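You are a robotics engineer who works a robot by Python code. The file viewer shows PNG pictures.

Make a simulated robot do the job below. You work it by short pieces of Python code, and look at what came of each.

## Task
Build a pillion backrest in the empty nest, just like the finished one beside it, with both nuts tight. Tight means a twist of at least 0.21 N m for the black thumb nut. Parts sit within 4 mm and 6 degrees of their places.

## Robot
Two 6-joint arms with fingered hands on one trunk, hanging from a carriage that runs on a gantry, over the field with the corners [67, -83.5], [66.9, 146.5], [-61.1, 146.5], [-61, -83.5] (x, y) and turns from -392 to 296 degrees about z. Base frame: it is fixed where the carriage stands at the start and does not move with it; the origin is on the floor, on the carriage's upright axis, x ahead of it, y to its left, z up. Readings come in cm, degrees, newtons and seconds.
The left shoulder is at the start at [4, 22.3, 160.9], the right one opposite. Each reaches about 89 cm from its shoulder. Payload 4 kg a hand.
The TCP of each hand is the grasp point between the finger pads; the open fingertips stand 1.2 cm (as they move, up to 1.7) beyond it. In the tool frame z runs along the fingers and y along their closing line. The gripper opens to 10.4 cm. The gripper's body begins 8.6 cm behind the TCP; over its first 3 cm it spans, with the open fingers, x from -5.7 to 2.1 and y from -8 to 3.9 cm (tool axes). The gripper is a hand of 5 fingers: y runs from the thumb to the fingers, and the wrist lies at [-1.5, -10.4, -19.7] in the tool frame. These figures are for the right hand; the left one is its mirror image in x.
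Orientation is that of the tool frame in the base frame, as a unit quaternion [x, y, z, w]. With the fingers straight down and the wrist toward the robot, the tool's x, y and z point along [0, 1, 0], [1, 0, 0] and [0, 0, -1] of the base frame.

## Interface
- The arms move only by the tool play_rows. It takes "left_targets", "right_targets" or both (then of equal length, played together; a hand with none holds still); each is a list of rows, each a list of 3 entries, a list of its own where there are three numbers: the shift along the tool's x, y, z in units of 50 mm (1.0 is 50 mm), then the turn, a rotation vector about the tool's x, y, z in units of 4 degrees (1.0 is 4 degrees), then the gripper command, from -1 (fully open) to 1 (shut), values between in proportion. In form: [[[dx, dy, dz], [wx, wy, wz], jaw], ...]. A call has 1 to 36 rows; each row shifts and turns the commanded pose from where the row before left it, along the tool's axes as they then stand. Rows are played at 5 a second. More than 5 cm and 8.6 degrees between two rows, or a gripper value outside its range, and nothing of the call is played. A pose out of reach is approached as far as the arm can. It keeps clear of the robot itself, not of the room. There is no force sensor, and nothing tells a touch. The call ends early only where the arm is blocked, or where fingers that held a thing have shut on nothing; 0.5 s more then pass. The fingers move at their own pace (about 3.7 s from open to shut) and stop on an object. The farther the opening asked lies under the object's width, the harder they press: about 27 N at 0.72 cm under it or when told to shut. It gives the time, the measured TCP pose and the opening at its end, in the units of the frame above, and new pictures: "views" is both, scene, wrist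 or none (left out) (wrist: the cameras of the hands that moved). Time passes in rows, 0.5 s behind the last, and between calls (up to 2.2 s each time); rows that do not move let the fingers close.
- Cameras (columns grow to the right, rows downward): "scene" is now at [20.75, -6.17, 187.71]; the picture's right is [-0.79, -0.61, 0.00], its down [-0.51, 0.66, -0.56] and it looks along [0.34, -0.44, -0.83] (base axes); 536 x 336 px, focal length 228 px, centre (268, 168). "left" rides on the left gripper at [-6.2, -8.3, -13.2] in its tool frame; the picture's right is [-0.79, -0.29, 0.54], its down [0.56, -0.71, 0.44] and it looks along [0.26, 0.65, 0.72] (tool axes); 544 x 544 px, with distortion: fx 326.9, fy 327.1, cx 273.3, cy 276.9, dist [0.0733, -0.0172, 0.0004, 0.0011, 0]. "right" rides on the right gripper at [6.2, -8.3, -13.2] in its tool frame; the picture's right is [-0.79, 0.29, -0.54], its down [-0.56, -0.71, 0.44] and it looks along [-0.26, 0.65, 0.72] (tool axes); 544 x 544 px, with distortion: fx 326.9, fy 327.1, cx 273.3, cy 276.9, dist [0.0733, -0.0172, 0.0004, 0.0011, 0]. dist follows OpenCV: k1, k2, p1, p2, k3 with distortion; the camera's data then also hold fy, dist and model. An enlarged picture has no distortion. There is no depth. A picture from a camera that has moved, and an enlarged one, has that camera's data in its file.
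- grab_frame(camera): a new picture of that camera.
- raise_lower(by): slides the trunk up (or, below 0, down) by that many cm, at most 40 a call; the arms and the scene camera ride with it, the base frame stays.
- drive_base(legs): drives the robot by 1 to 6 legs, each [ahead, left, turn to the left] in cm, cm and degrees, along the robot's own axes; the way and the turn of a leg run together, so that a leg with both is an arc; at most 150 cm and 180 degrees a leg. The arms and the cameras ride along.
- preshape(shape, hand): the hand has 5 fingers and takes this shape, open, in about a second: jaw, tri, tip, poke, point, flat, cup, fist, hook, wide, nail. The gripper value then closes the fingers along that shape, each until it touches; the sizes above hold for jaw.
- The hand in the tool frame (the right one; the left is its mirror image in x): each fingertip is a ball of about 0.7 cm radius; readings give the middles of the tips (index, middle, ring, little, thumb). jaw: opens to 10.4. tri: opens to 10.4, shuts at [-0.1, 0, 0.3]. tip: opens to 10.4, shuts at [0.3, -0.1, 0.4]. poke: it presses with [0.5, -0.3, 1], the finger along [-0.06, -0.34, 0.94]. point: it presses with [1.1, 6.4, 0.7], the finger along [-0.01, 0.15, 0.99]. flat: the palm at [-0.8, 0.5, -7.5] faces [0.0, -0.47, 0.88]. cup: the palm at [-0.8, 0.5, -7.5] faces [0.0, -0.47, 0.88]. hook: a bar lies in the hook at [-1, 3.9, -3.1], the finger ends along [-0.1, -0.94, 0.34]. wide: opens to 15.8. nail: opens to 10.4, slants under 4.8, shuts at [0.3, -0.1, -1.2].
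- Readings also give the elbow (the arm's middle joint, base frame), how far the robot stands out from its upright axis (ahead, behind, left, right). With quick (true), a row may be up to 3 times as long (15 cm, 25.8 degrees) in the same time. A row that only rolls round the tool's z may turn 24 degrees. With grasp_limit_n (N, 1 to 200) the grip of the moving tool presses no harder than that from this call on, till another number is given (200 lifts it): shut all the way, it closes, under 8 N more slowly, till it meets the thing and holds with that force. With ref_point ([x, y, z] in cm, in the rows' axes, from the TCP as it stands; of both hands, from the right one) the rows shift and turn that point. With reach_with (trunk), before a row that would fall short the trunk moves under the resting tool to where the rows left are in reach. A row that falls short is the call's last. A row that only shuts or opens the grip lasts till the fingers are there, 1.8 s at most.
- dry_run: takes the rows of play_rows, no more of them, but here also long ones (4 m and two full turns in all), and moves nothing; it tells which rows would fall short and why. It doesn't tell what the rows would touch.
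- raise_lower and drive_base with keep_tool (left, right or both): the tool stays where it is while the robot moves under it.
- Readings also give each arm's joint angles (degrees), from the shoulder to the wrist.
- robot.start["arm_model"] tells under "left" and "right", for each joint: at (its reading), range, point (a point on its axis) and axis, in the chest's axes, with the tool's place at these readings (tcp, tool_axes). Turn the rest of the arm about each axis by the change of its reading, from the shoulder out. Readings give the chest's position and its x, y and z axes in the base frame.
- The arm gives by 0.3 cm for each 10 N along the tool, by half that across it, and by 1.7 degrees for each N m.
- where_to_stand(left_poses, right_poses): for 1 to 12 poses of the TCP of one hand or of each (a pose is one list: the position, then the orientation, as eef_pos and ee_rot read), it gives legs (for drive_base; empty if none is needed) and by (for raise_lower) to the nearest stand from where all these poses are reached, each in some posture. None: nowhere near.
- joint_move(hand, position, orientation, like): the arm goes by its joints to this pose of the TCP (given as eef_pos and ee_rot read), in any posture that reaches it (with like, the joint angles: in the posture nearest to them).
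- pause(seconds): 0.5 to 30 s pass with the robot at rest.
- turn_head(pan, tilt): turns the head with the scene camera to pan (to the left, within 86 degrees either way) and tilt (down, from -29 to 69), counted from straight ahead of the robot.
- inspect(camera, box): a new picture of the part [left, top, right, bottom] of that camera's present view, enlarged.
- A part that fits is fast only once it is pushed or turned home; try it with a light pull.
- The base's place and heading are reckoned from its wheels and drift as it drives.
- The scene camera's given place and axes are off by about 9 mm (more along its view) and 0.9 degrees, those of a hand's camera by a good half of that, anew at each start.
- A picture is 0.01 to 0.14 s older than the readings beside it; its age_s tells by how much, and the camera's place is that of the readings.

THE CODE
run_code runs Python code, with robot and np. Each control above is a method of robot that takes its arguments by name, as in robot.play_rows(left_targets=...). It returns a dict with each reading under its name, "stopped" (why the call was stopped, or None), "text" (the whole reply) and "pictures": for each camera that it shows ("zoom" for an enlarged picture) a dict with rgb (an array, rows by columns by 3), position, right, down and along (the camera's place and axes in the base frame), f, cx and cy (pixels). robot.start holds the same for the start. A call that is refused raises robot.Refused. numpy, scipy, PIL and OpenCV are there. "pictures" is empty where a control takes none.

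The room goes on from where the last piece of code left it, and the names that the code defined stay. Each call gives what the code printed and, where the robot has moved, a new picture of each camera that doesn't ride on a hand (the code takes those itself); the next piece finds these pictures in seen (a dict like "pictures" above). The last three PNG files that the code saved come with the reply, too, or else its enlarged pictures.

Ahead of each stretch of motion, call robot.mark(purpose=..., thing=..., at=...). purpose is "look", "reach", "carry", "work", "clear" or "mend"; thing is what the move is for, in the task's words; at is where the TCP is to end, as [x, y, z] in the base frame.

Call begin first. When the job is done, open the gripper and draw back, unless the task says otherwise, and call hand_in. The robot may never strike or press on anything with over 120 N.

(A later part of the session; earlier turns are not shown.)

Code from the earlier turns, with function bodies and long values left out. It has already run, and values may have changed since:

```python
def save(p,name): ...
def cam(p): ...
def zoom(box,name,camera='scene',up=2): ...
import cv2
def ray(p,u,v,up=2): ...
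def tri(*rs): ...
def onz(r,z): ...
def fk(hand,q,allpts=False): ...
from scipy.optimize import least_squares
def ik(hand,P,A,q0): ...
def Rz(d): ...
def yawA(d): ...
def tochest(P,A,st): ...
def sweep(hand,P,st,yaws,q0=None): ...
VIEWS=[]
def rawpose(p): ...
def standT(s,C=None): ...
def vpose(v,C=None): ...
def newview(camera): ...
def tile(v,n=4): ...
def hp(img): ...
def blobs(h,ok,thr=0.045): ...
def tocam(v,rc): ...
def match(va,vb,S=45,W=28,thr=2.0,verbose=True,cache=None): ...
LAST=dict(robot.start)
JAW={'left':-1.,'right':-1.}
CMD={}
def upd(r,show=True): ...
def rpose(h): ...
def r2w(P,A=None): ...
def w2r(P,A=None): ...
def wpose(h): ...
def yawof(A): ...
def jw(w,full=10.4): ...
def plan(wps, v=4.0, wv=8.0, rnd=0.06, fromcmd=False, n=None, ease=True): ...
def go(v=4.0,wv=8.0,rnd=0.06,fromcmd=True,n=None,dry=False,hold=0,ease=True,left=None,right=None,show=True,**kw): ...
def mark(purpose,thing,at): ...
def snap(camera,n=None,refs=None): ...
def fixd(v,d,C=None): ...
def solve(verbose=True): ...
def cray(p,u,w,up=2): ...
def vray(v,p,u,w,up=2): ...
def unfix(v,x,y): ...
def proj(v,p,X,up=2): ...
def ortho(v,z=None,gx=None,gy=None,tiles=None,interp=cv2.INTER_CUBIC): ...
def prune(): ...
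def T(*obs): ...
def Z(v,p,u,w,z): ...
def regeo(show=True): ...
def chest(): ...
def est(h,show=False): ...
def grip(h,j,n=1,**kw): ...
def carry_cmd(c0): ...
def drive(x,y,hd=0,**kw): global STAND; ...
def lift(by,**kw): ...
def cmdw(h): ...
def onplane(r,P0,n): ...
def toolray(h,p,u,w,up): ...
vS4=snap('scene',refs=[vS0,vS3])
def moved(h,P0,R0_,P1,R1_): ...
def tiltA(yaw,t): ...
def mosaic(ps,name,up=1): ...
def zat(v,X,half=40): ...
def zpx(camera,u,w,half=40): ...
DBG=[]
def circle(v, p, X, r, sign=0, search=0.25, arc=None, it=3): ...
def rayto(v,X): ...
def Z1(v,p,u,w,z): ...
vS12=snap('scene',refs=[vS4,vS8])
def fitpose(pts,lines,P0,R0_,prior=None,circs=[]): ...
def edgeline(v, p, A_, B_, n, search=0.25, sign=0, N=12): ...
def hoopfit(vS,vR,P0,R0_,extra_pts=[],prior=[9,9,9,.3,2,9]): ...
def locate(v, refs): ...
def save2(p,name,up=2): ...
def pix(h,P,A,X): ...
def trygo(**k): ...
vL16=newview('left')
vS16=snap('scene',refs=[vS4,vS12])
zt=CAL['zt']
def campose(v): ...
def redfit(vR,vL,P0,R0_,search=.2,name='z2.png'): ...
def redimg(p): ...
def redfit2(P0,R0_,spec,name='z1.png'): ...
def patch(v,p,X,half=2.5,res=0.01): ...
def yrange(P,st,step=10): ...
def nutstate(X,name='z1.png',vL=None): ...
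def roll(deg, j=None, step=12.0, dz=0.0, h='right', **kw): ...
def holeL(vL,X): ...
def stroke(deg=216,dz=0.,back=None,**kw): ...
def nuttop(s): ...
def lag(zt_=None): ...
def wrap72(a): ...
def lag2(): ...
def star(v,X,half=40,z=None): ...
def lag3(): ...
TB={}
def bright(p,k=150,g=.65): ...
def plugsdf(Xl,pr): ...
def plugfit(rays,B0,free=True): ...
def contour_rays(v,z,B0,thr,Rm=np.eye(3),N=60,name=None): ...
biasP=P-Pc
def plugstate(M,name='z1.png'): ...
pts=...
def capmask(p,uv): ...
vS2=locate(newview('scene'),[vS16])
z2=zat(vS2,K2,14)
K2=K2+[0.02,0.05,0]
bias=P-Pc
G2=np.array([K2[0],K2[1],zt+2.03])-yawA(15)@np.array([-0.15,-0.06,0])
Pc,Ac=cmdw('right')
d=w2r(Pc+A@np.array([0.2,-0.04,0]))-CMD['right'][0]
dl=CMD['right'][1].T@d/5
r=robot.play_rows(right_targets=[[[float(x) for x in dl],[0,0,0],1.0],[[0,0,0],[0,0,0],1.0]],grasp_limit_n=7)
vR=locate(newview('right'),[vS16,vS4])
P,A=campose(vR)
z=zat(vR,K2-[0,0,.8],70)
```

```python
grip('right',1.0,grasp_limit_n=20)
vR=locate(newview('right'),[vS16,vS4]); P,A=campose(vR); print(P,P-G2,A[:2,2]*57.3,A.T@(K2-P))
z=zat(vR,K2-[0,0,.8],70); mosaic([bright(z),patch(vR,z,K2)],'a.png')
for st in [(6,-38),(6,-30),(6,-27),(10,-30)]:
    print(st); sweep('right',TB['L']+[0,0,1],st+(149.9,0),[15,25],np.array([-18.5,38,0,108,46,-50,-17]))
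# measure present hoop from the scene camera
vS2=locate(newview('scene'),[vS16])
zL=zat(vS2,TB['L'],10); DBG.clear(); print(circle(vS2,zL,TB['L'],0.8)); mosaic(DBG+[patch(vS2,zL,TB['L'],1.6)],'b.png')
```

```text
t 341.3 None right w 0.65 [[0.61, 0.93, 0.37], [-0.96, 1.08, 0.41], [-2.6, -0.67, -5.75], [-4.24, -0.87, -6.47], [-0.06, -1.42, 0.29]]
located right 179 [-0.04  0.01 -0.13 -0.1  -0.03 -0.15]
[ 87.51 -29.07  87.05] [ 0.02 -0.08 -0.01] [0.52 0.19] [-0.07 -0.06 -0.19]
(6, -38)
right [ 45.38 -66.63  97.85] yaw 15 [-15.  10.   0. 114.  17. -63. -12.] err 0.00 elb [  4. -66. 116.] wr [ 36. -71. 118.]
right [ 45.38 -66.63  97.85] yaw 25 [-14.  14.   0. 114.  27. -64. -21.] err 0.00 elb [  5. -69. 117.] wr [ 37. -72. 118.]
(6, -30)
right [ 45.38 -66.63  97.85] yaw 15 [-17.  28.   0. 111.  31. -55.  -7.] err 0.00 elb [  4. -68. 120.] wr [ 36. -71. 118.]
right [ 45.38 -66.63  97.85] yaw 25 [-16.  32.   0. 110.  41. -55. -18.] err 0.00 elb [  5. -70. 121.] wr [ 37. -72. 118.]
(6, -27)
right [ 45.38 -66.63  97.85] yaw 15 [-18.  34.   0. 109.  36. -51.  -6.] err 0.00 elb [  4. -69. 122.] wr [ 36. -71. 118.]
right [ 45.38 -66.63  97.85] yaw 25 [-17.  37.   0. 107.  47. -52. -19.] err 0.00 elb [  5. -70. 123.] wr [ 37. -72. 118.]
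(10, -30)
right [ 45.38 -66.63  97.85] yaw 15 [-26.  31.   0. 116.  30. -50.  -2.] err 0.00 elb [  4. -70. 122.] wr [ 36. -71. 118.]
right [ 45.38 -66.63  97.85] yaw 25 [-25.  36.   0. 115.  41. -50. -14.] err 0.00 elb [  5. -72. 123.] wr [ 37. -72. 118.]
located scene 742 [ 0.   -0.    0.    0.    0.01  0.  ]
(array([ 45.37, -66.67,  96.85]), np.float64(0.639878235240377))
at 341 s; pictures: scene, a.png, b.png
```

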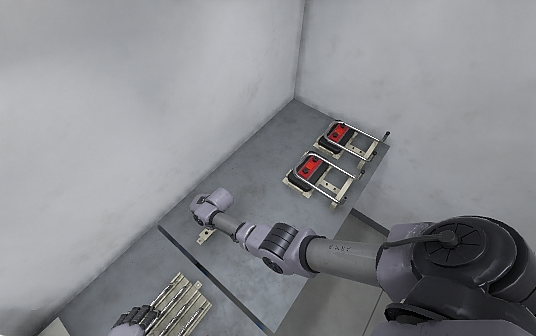

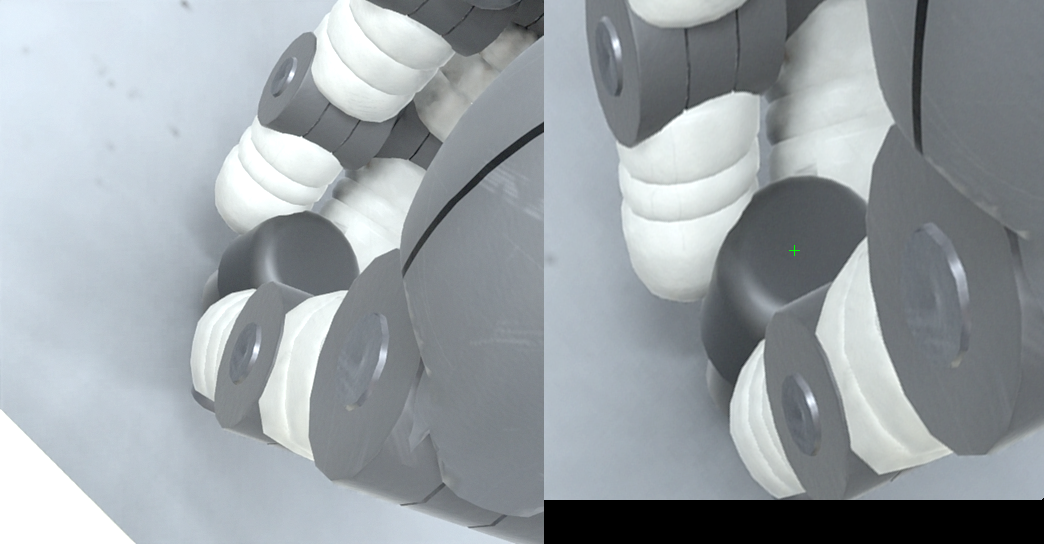

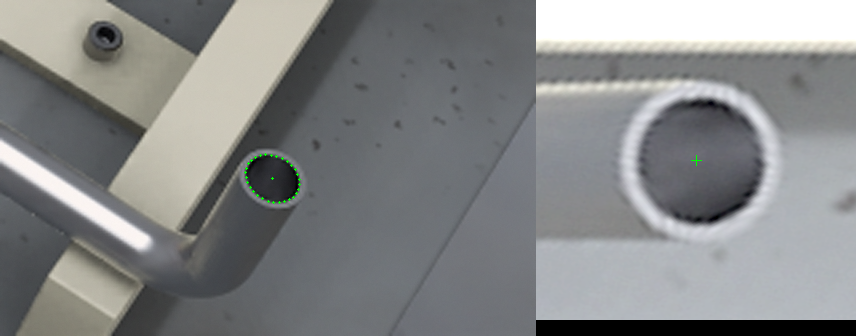

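```python
M=np.array([45.37,-66.67,96.84])
Pc,Ac=cmdw('right'); A2=Rz(10)@Ac
c=r2w(chest()[0],np.eye(3))[0]; off=np.array([6-c[0],-27-c[1],0])
up=M+[0,0,3.4]-yawA(25)@np.array([-0.17,-0.12,0])-biasP; print(biasP,up,up-off)
mark('carry','black end plug',M+[0,0,0.9])
trygo(right=[(Pc+[0,0,6],Ac,1.0),(up-off,A2,1.0)],rnd=0.05)
drive(6,-27)
vR=locate(newview('right'),[vS16,vS12]); VL=locate(newview('left'),[vS16,vL16]); P,A=campose(vR); Pc,Ac=cmdw('right'); print(P,P-Pc,A[:2,2]*57.3,LAST['right_fingertips'])
zL=zat(VL,M+[0,0,1.5],22); zR=zat(vR,M+[0,0,1.2],60)
mosaic([bright(zL)],'a.png',2); mosaic([bright(zR)],'b.png',2)
```

```text
[-0.03  0.05  0.31] [ 45.44 -66.51  99.93] [ 64.78 -50.7   99.93]
t 344.4 stopped None
  left world [ 67.31   1.99 104.94] yaw -57.7 z [ 11.37 -18.25] w 3.7 q [-7.2, 4.3, 0.0, 118.1, 52.3, -74.7, -53.5]
  right world [ 64.82 -50.72 100.22] yaw 25.2 z [0.18 0.29] w 0.6 q [-19.3, 42.0, 0.0, 111.2, 47.7, -50.4, -13.8]
  base [25.19, -10.64, 0.5] chest [25.29, -11.24, 149.91]
   right meas-cmd [ 0.04 -0.03  0.29] [-0.51 -0.33 -0.14]
t 346.4 stopped None
  left world [ 47.91 -13.78 105.  ] yaw -57.7 z [ 11.37 -18.25] w 3.7 q [-7.2, 4.3, 0.0, 118.1, 52.3, -74.7, -53.5]
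  right world [ 45.53 -66.65 100.1 ] yaw 25.3 z [0.22 0.13] w 0.54 q [-19.2, 42.0, 0.0, 111.2, 47.7, -50.5, -13.8]
  base [6.06, -27.03, 0.6] chest [6.02, -27.1, 149.92]
located right 710 [-0.02  0.03  0.05  0.   -0.05 -0.06]
located left 651 [-0.05 -0.06 -0.02 -0.03  0.01  0.04]
[ 45.5  -66.6  100.18] [ 0.05 -0.05  0.25] [0.23 0.23] [[0.61, 0.93, 0.37], [-1.06, 0.85, 0.4], [-2.66, -0.48, -6.64], [-4.3, -0.68, -7.05], [-0.03, -1.29, 0.27]]
at 346 s; pictures: scene, a.png, b.png
```

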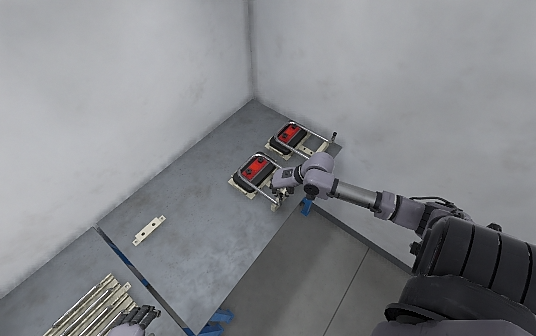

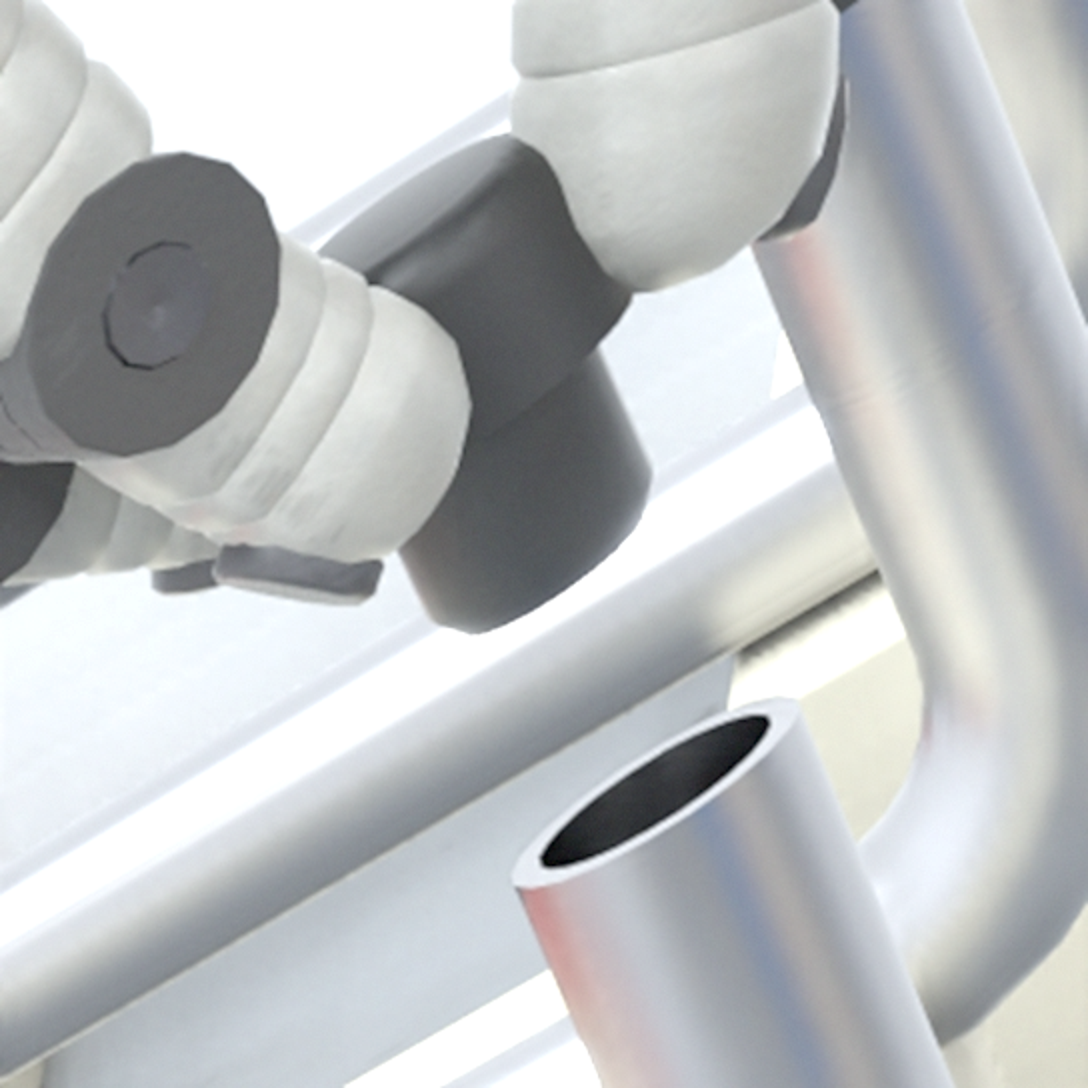

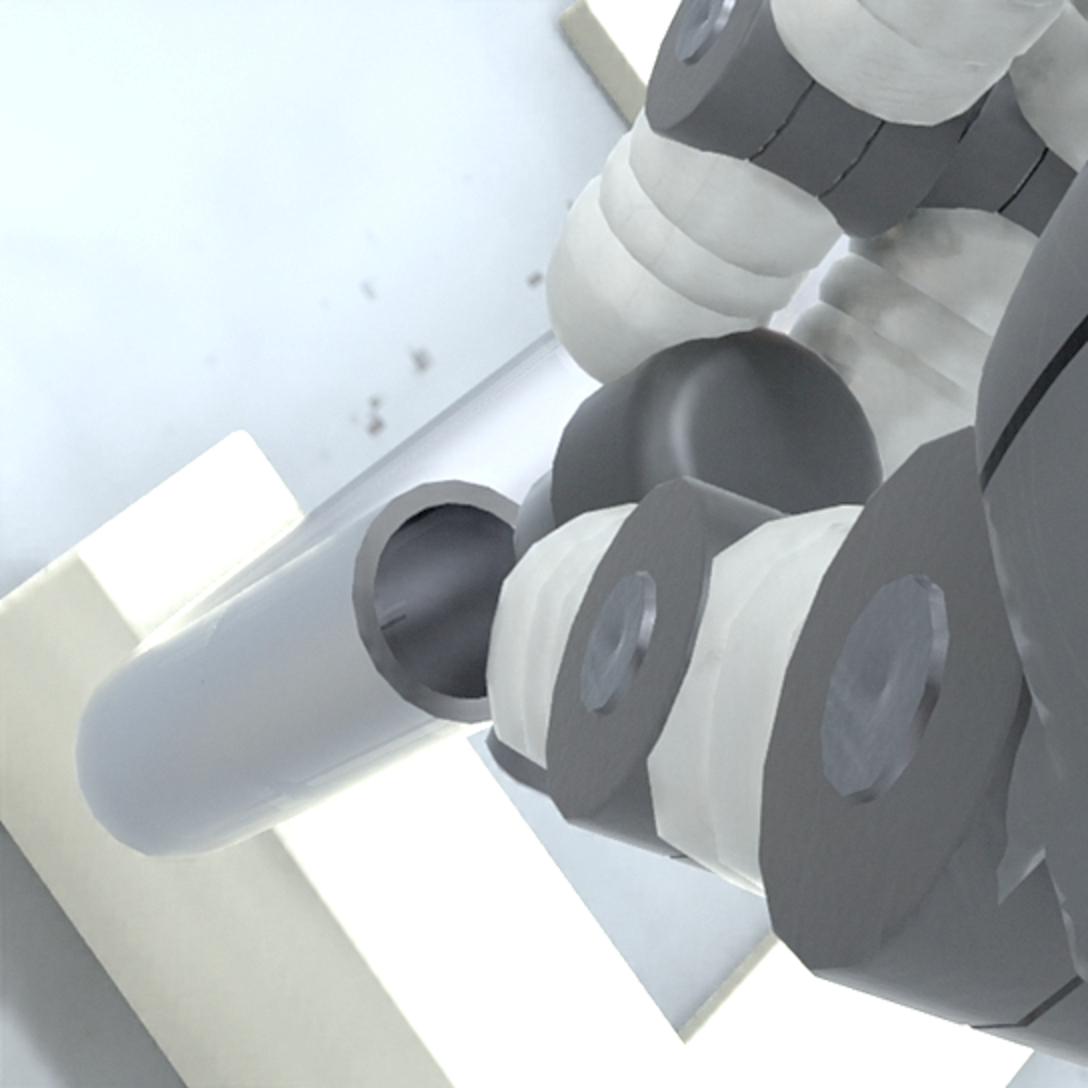

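```python
Lp=[(322,250),(370,207),(430,168),(480,139),(510,135),(615,325),(600,355),(625,410),(650,465),(645,505),(625,540),(580,580),(530,612),(480,633),(440,625),(400,555),(420,595)]
Rp=[(552,480),(565,428),(585,398),(640,360),(700,337),(760,328),(800,345),(845,385),(870,430),(881,475),(516,535),(525,497),(545,474)]
rays=[vray(VL,zL,*u) for u in Lp]+[vray(vR,zR,*u) for u in Rp]
B,Rb_=plugfit(rays,P+A@np.array([-.17,-.12,2.03]))
print('top',B+Rb_[:,2]*2.2,A.T@(B+Rb_[:,2]*2.2-P),'bottom tool',A.T@(B-P))
DBG.clear()
pp=np.array([Z(vray(vR,zR,*u),96.84) if False else (lambda o,d:o+d*(96.84-o[2])/d[2])(*vray(vR,zR,*u)) for u in [(352,590),(362,540),(385,503),(440,481),(490,487),(368,655),(400,695),(440,718),(475,722)]])
f=least_squares(lambda x:np.linalg.norm(pp[:,:2]-x[:2],axis=1)-.8,M[:2]); print(f.x,f.fun)
Mm=tri(rayto(vR,np.r_[f.x,96.84]),vray(VL,zL,655,792)); print(Mm)
# picture directions of the stem's side and the tube's side
for a,b in [((600,355),(650,465)),((400,555),(425,603)),((800,705),(940,1060)),((514,885),(600,1085))]:
    o,d1=vray(VL,zL,*a); _,d2=vray(VL,zL,*b); n=np.cross(d1,d2); n/=np.linalg.norm(n); print(np.degrees(np.arcsin(n[2])))
print(vpose(VL)[0],vpose(vR)[0])
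```

```text
plug bottom [ 45.47 -66.85  98.18] tilt [-1.08 -0.31] shape [0.87 1.16 0.61] rms 0.015
top [ 45.46 -66.81 100.38] [-0.17 -0.12 -0.21] bottom tool [-0.22 -0.14  1.99]
[ 45.39 -66.65] [-0.   -0.    0.01 -0.01 -0.    0.   -0.   -0.   -0.01]
(array([ 45.39, -66.65,  96.84]), np.float64(0.004995912088532854))
-1.8154905753438308
-3.7243006791215914
0.4501915812018468
-0.18230490543603953
[ 36.05  -6.31 113.89] [ 35.18 -64.71 114.27]
at 346 s; pictures: none, as the robot has not moved
```

```python
M=np.array([45.39,-66.65,96.84]); biasP=P-Pc
d=M-B; P0=Pc+d   # command that puts the stem's end at the mouth
trygo(right=[(P0+[0,0,.6],Ac,1.0),(P0+[0,0,-1.15],Ac,1.0)],v=0.5,rnd=0.02,show=False)
z=plugstate(M)
```

```text
located right 690 [-0.03  0.09 -0.07  0.02  0.04 -0.01]
tcp [ 45.48 -66.45  98.07] -cmd-bias [ 0.07 -0.05  0.39] tilt [0.36 0.26] w 0.54 [[0.61, 0.93, 0.37], [-1.06, 0.85, 0.4], [0.14, -1.39, 0.32]]
at 349 s; pictures: scene, z1.png
```

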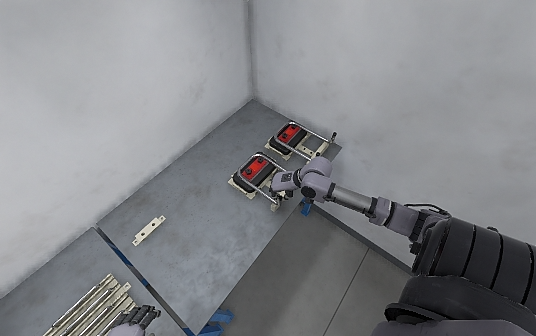

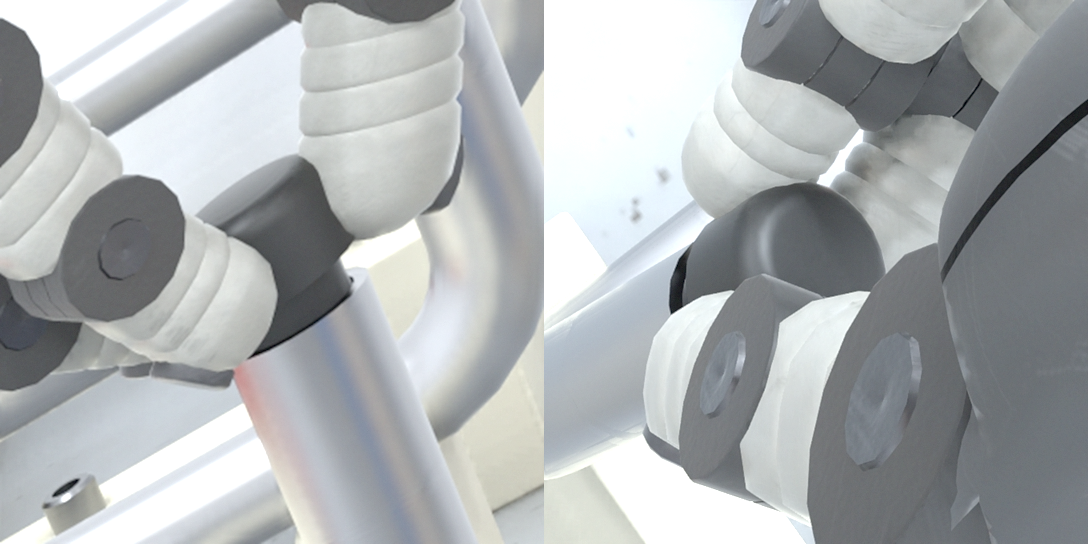

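```python
mark('work','black end plug',M+[0,0,0.8])
trygo(right=[(P0+[-0.08,0.03,-2.25],Ac,1.0)],v=0.35,show=False,grasp_limit_n=27)
z=plugstate(M)
```

```text
located right 692 [-0.1  -0.05  0.03  0.01 -0.04 -0.08]
tcp [ 45.53 -66.45  97.52] -cmd-bias [ 0.19 -0.09  0.93] tilt [0.59 0.19] w 0.6 [[0.63, 0.7, 0.37], [-0.97, 0.73, 0.18], [-0.01, -1.4, 0.34]]
at 350 s; pictures: scene, z1.png
```

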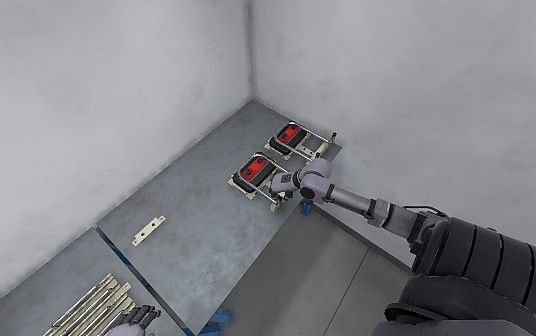

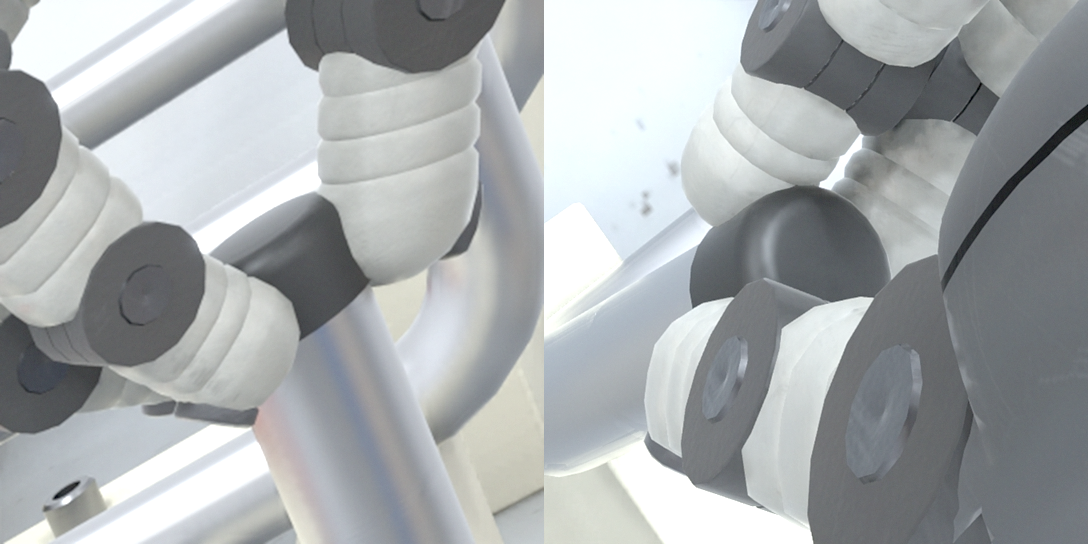

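```python
P1=P0+[-0.08,0.03,-2.25]
mark('work','black end plug',M+[-.1,-.3,0.9])
trygo(right=[(P1+[0.1,-0.05,1.0],Ac,1.0),(P1+[0.07,-0.40,1.1],Ac,1.0)],v=0.4,show=False,rnd=0.02)
z=plugstate(M)
```

```text
located right 645 [-0.04  0.04  0.04  0.03  0.07 -0.04]
tcp [ 45.35 -66.73  97.67] -cmd-bias [-0.06  0.04 -0.01] tilt [0.29 0.34] w 0.53 [[0.58, 0.83, 0.4], [-0.98, 0.91, 0.43], [-0.03, -1.37, 0.23]]
at 352 s; pictures: scene, z1.png
```

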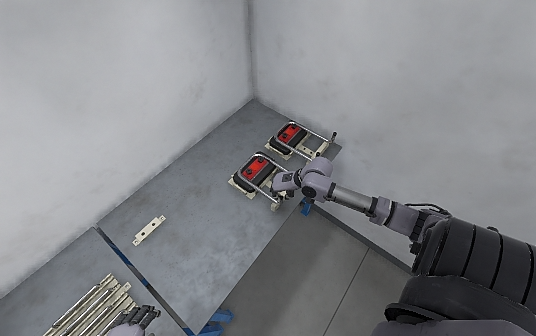

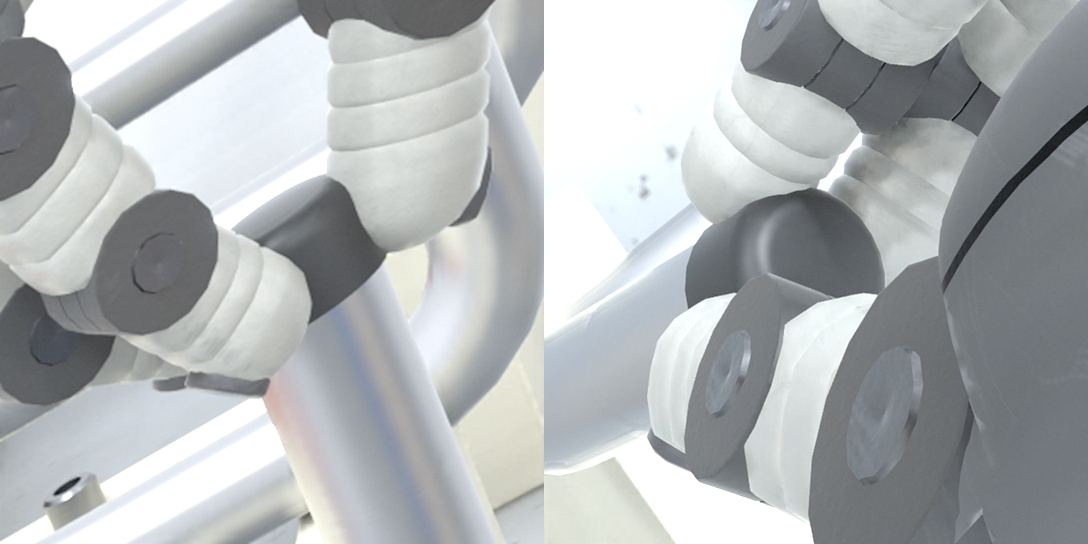

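```python
vR=VIEWS[-1]; print(vR['cam'])
zR=zpx('right',272,350,50)
Lp=[(232,232),(265,200),(300,182),(325,175),(380,263),(350,295),(315,320)]
Rp=[(686,285),(692,253),(715,225),(770,195),(810,188),(850,207),(875,240),(883,275)]
rays=[vray(VL,z,*u,1) for u in Lp]+[vray(vR,zR,u[0]-544,u[1],1) for u in Rp]
def f(x):
    return [plugsdf(o+np.outer((x+[0,0,1.6]-o)@d+np.linspace(-1.5,1.5,1201),d)-x,(.87,1.18,.01)).min() for o,d in rays]
s=least_squares(f,M-[.1,.3,1.18],jac='3-point'); print(s.x+[0,0,1.18],s.fun)
vS=locate(newview('scene'),[vS16])
NC=np.array([65.22,-74.46])
out=[]
for dy in (0,-26.98):
    X=np.r_[NC+[0,dy],zt+4.0]; t=[zat(vS,X+[a,b,0],20) for a in(-4,4) for b in(-8,0,8)]
    out.append(patch(vS,vS['tiles']+t,X,13,0.033))
mosaic(out,'a.png')
```

```text
right
[ 45.3  -66.98  96.86] [-0.02  0.04  0.02 -0.01 -0.    0.03  0.02  0.02  0.02 -0.   -0.03 -0.    0.01  0.01 -0.02]
located scene 935 [ 0.01 -0.01  0.    0.01  0.    0.  ]
at 352 s; pictures: a.png
```

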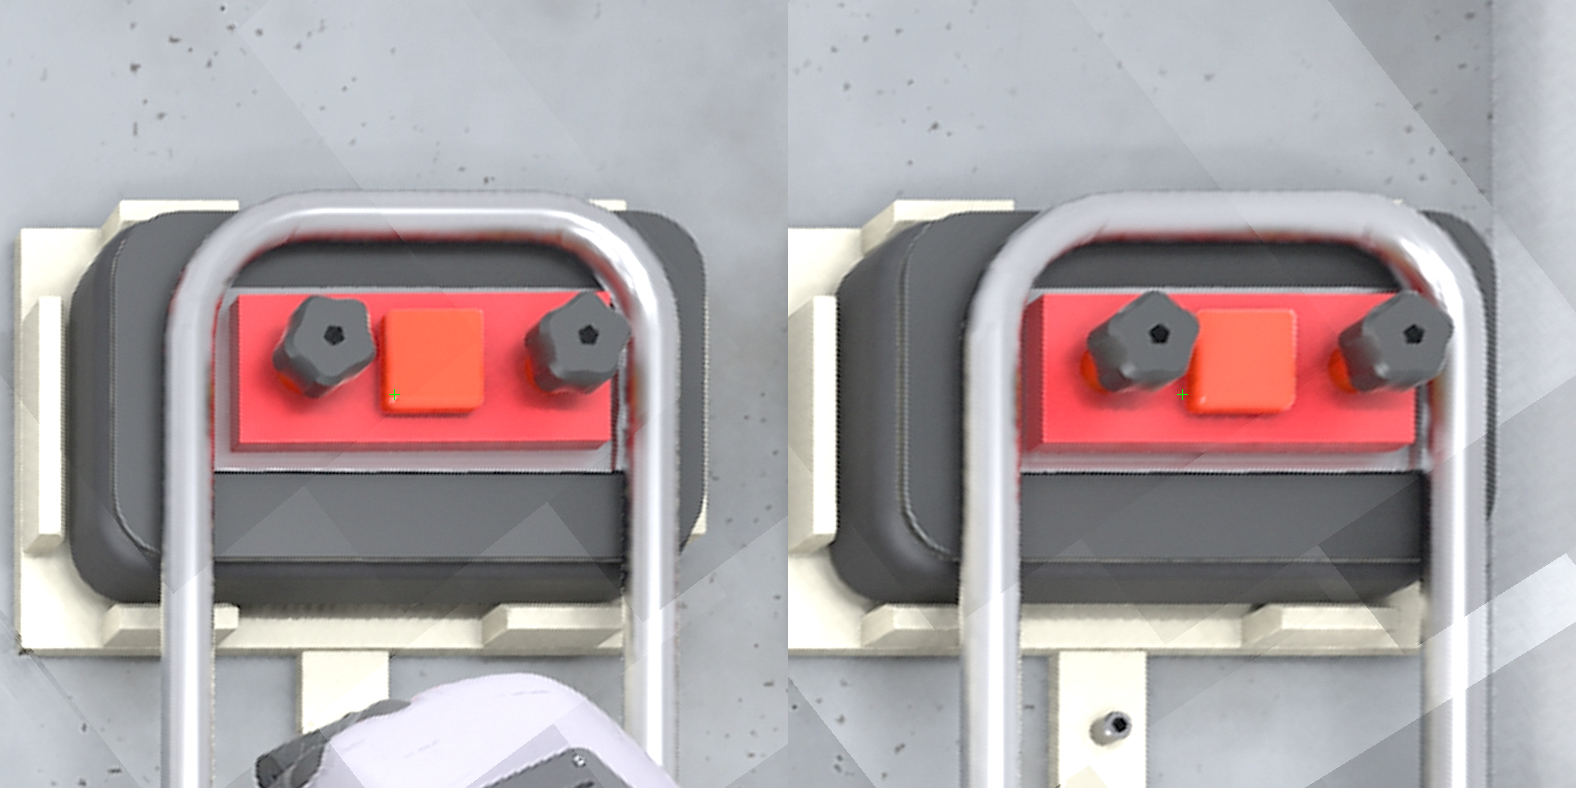

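```python
P2,_=cmdw('right')
trygo(right=[(P2+[0,0,0.22],Ac,1.0)],n=2,show=False)
z=plugstate(M)
```

```text
located right 661 [-0.06  0.02  0.02 -0.04  0.07  0.02]
tcp [ 45.32 -66.79  97.75] -cmd-bias [-0.08 -0.02 -0.15] tilt [0.22 0.3 ] w 0.52 [[0.58, 0.83, 0.4], [-0.98, 0.91, 0.43], [-0.03, -1.37, 0.23]]
at 353 s; pictures: scene, z1.png
```

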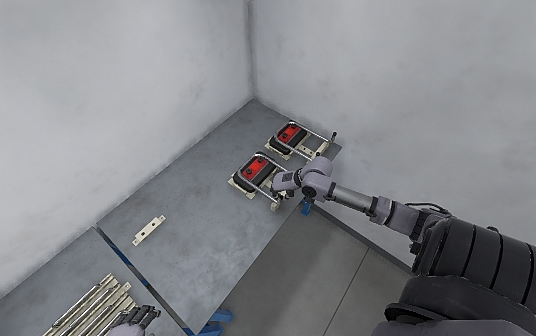

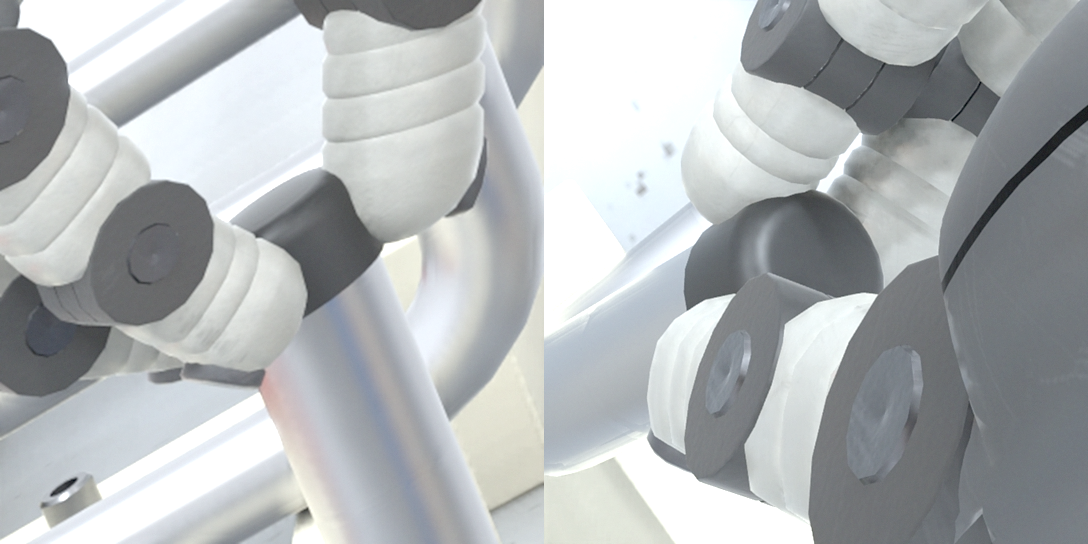

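```python
end=np.array([37.,-60,108])
go(right=[(P2+[0,0,5],Ac,jw(3.2)),(end,Ac,-1)],dry=True)
mark('clear','pillion backrest',end)
trygo(right=[(P2,Ac,1.0)],n=1,show=False)
grip('right',jw(3.2))
trygo(right=[(P2+[0,0,5],Ac,jw(3.2)),(end,Ac,-1)],v=2.5)
vS=locate(newview('scene'),[vS16]); VL=locate(newview('left'),[vS16,vL16]); vR=locate(newview('right'),[vS16,vS12])
mosaic([bright(zat(vS,np.array([58,-88,90]),75))],'a.png',3)
mosaic([bright(zat(VL,np.array([57,-74,91]),75)),bright(zat(VL,M+[0,0,.5],25)),bright(vR['full'])],'b.png')
```

```text
8 rows; every row is in reach
right fingertips at the last pose, as now bent (base frame): [[37.5, -59.0, 107.7], [38.2, -60.4, 107.7], [37.7, -62.6, 114.7], [38.2, -64.1, 115.2], [35.7, -60.5, 107.9]]
t 355.3 None right w 3.37 [[0.77, 2.3, 0.41], [-1.01, 2.29, 0.43], [-2.63, -0.75, -5.53], [-4.18, -0.9, -6.17], [-0.01, -2.36, 0.34]]
t 357.6 stopped None
  left world [ 47.91 -13.84 105.08] yaw -57.7 z [ 11.37 -18.25] w 3.7 q [-7.2, 4.3, 0.0, 118.1, 52.3, -74.7, -53.5]
  right world [ 37.07 -59.86 108.14] yaw 25.3 z [0.28 0.23] w 9.88 q [-46.4, 61.7, 0.0, 136.6, 23.1, -39.9, 25.9]
  base [6.03, -27.07, 0.6] chest [5.85, -27.04, 149.88]
   right meas-cmd [0.07 0.14 0.14] [-0.56 -0.43 -0.06]
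located scene 988 [ 0.01 -0.   -0.    0.01  0.01  0.  ]
located left 634 [-0.01  0.03 -0.03  0.15  0.    0.06]
located right 609 [ 0.01 -0.08 -0.07 -0.05 -0.06  0.  ]
at 358 s; pictures: scene, a.png, b.png
```

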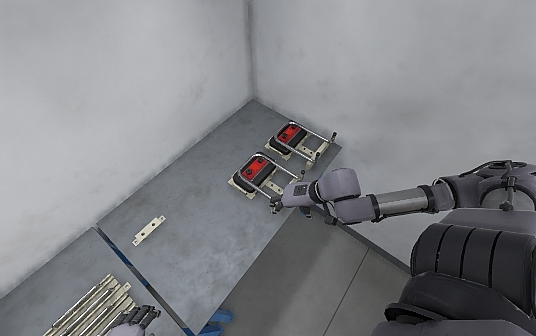

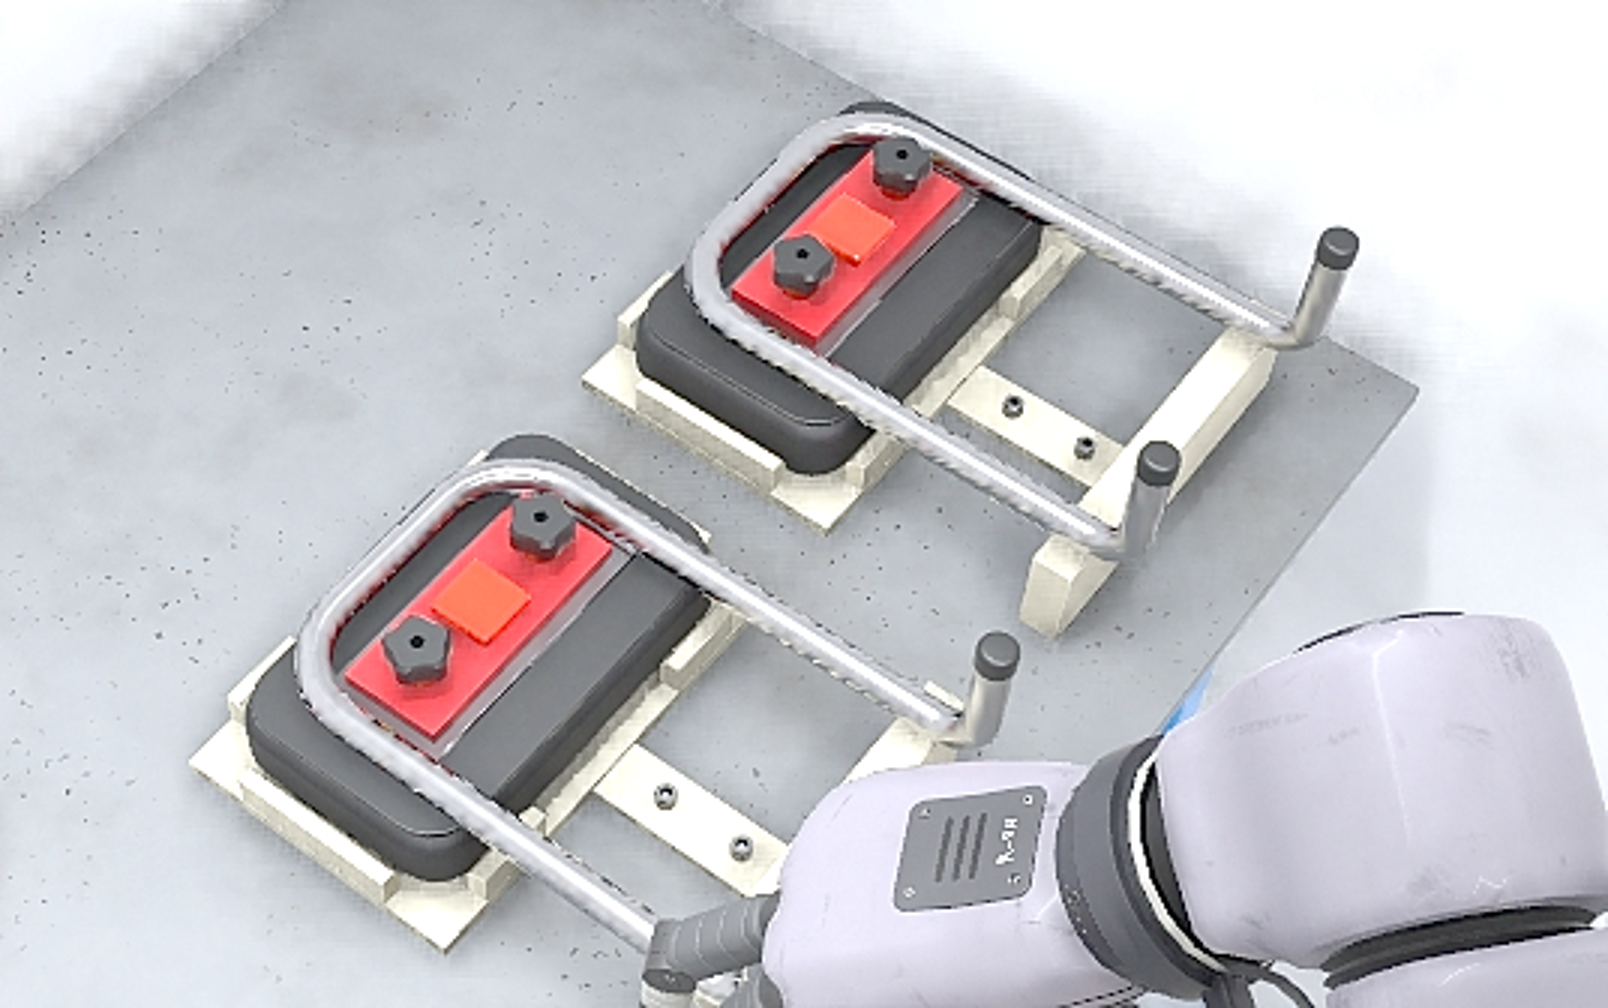

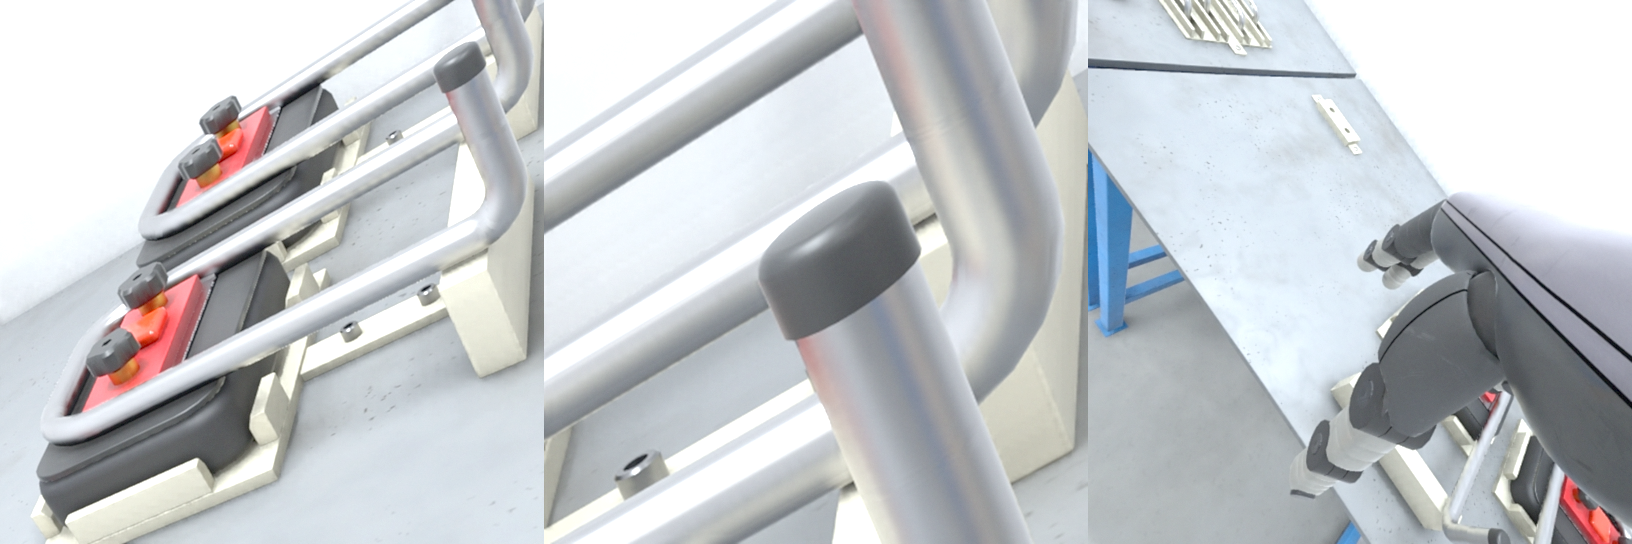

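```python
NP={'myL':[65.22,-70.46,94.6],'myR':[65.22,-78.46,94.6],'moL':[65.22,-97.44,94.6],'moR':[65.22,-105.44,94.6]}
NS={k:zat(vS,np.array(X),9) for k,X in NP.items()}; NL={k:zat(VL,np.array(X)-[0,0,.8],13) for k,X in NP.items()}
rs=lambda p:{'rgb':cv2.resize(np.asarray(bright(p)['rgb'],np.uint8),None,fx=.75,fy=.75,interpolation=cv2.INTER_AREA)}
mosaic([rs(p) for p in NS.values()],'a.png'); mosaic([rs(p) for p in NL.values()],'b.png')
pts['myR']=np.array([45.22,-81.94,97.3])
for k in('myR','moL','moR'):
    r_=[]
    for v,h in((vS,12),(VL,16)):
        p=zat(v,pts[k],h); m=capmask(p,proj(v,p,pts[k],1)[0]); c=np.argwhere(m).mean(0)[::-1]+.5; r_.append(vray(v,p,c[0],c[1],1))
    print(k,tri(*r_))
X=np.array([45.22,-66.96,97.22]); p=zat(VL,X,20); m=capmask(p,proj(VL,p,X,1)[0]); c=np.argwhere(m).mean(0)[::-1]+.5; o,d=vray(VL,p,c[0],c[1],1); print('myL',o+d*(X[1]-o[1])/d[1])
```

```text
myR (array([ 45.24, -82.05,  97.23]), np.float64(0.004315775705570003))
moL (array([ 45.22, -93.94,  97.27]), np.float64(0.007276319971164532))
moR (array([  45.5 , -109.3 ,   96.92]), np.float64(0.17811962619666327))
myL [ 45.22 -66.96  97.24]
at 358 s; pictures: a.png, b.png
```

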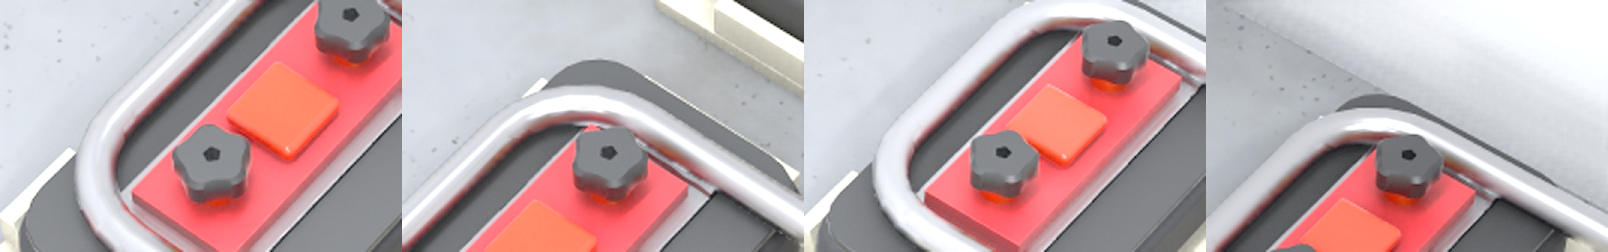

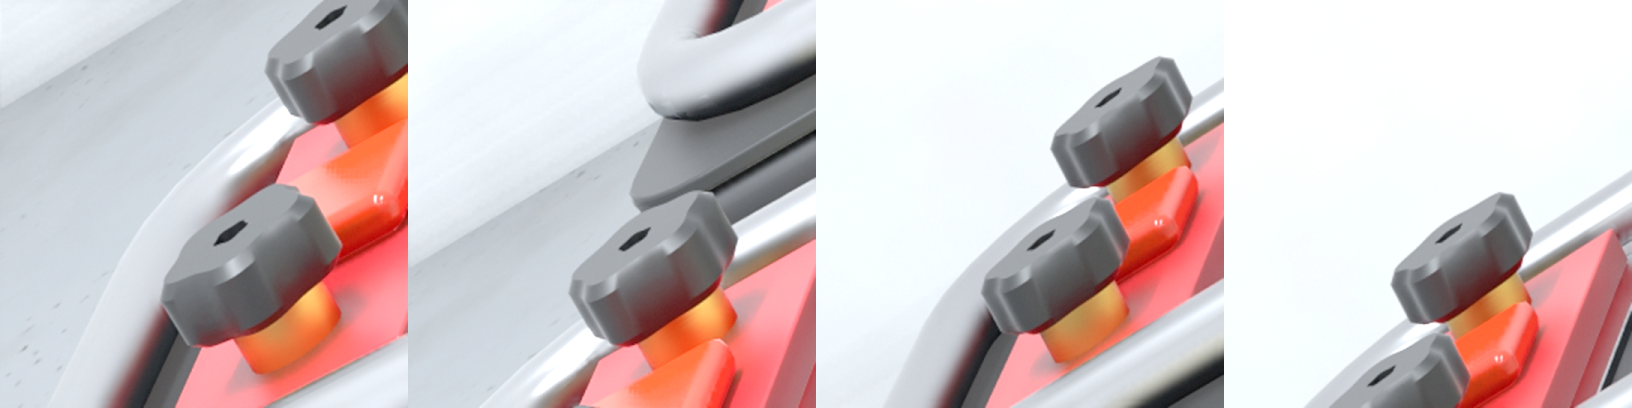

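```python
for k,a,b in [('myL',(211,154),(230,234)),('myR',(207,152),(227,240)),('moL',(200,153),(226,240)),('moR',(203,155),(224,234))]:
    X,e=tri(vray(vS,NS[k],*a,.75),vray(VL,NL[k],*b,.75)); print(k,X+[0,26.98*(k[:2]=='mo'),0],round(e,3))
```

```text
myL [ 65.23 -70.59  93.11] 0.006
myR [ 65.25 -78.64  93.1 ] 0.009
moL [ 65.2  -70.46  93.18] 0.019
moR [ 65.23 -78.46  93.19] 0.026
at 358 s; pictures: none, as the robot has not moved
```

Request:
hand_in()

```text
Handed in.
```

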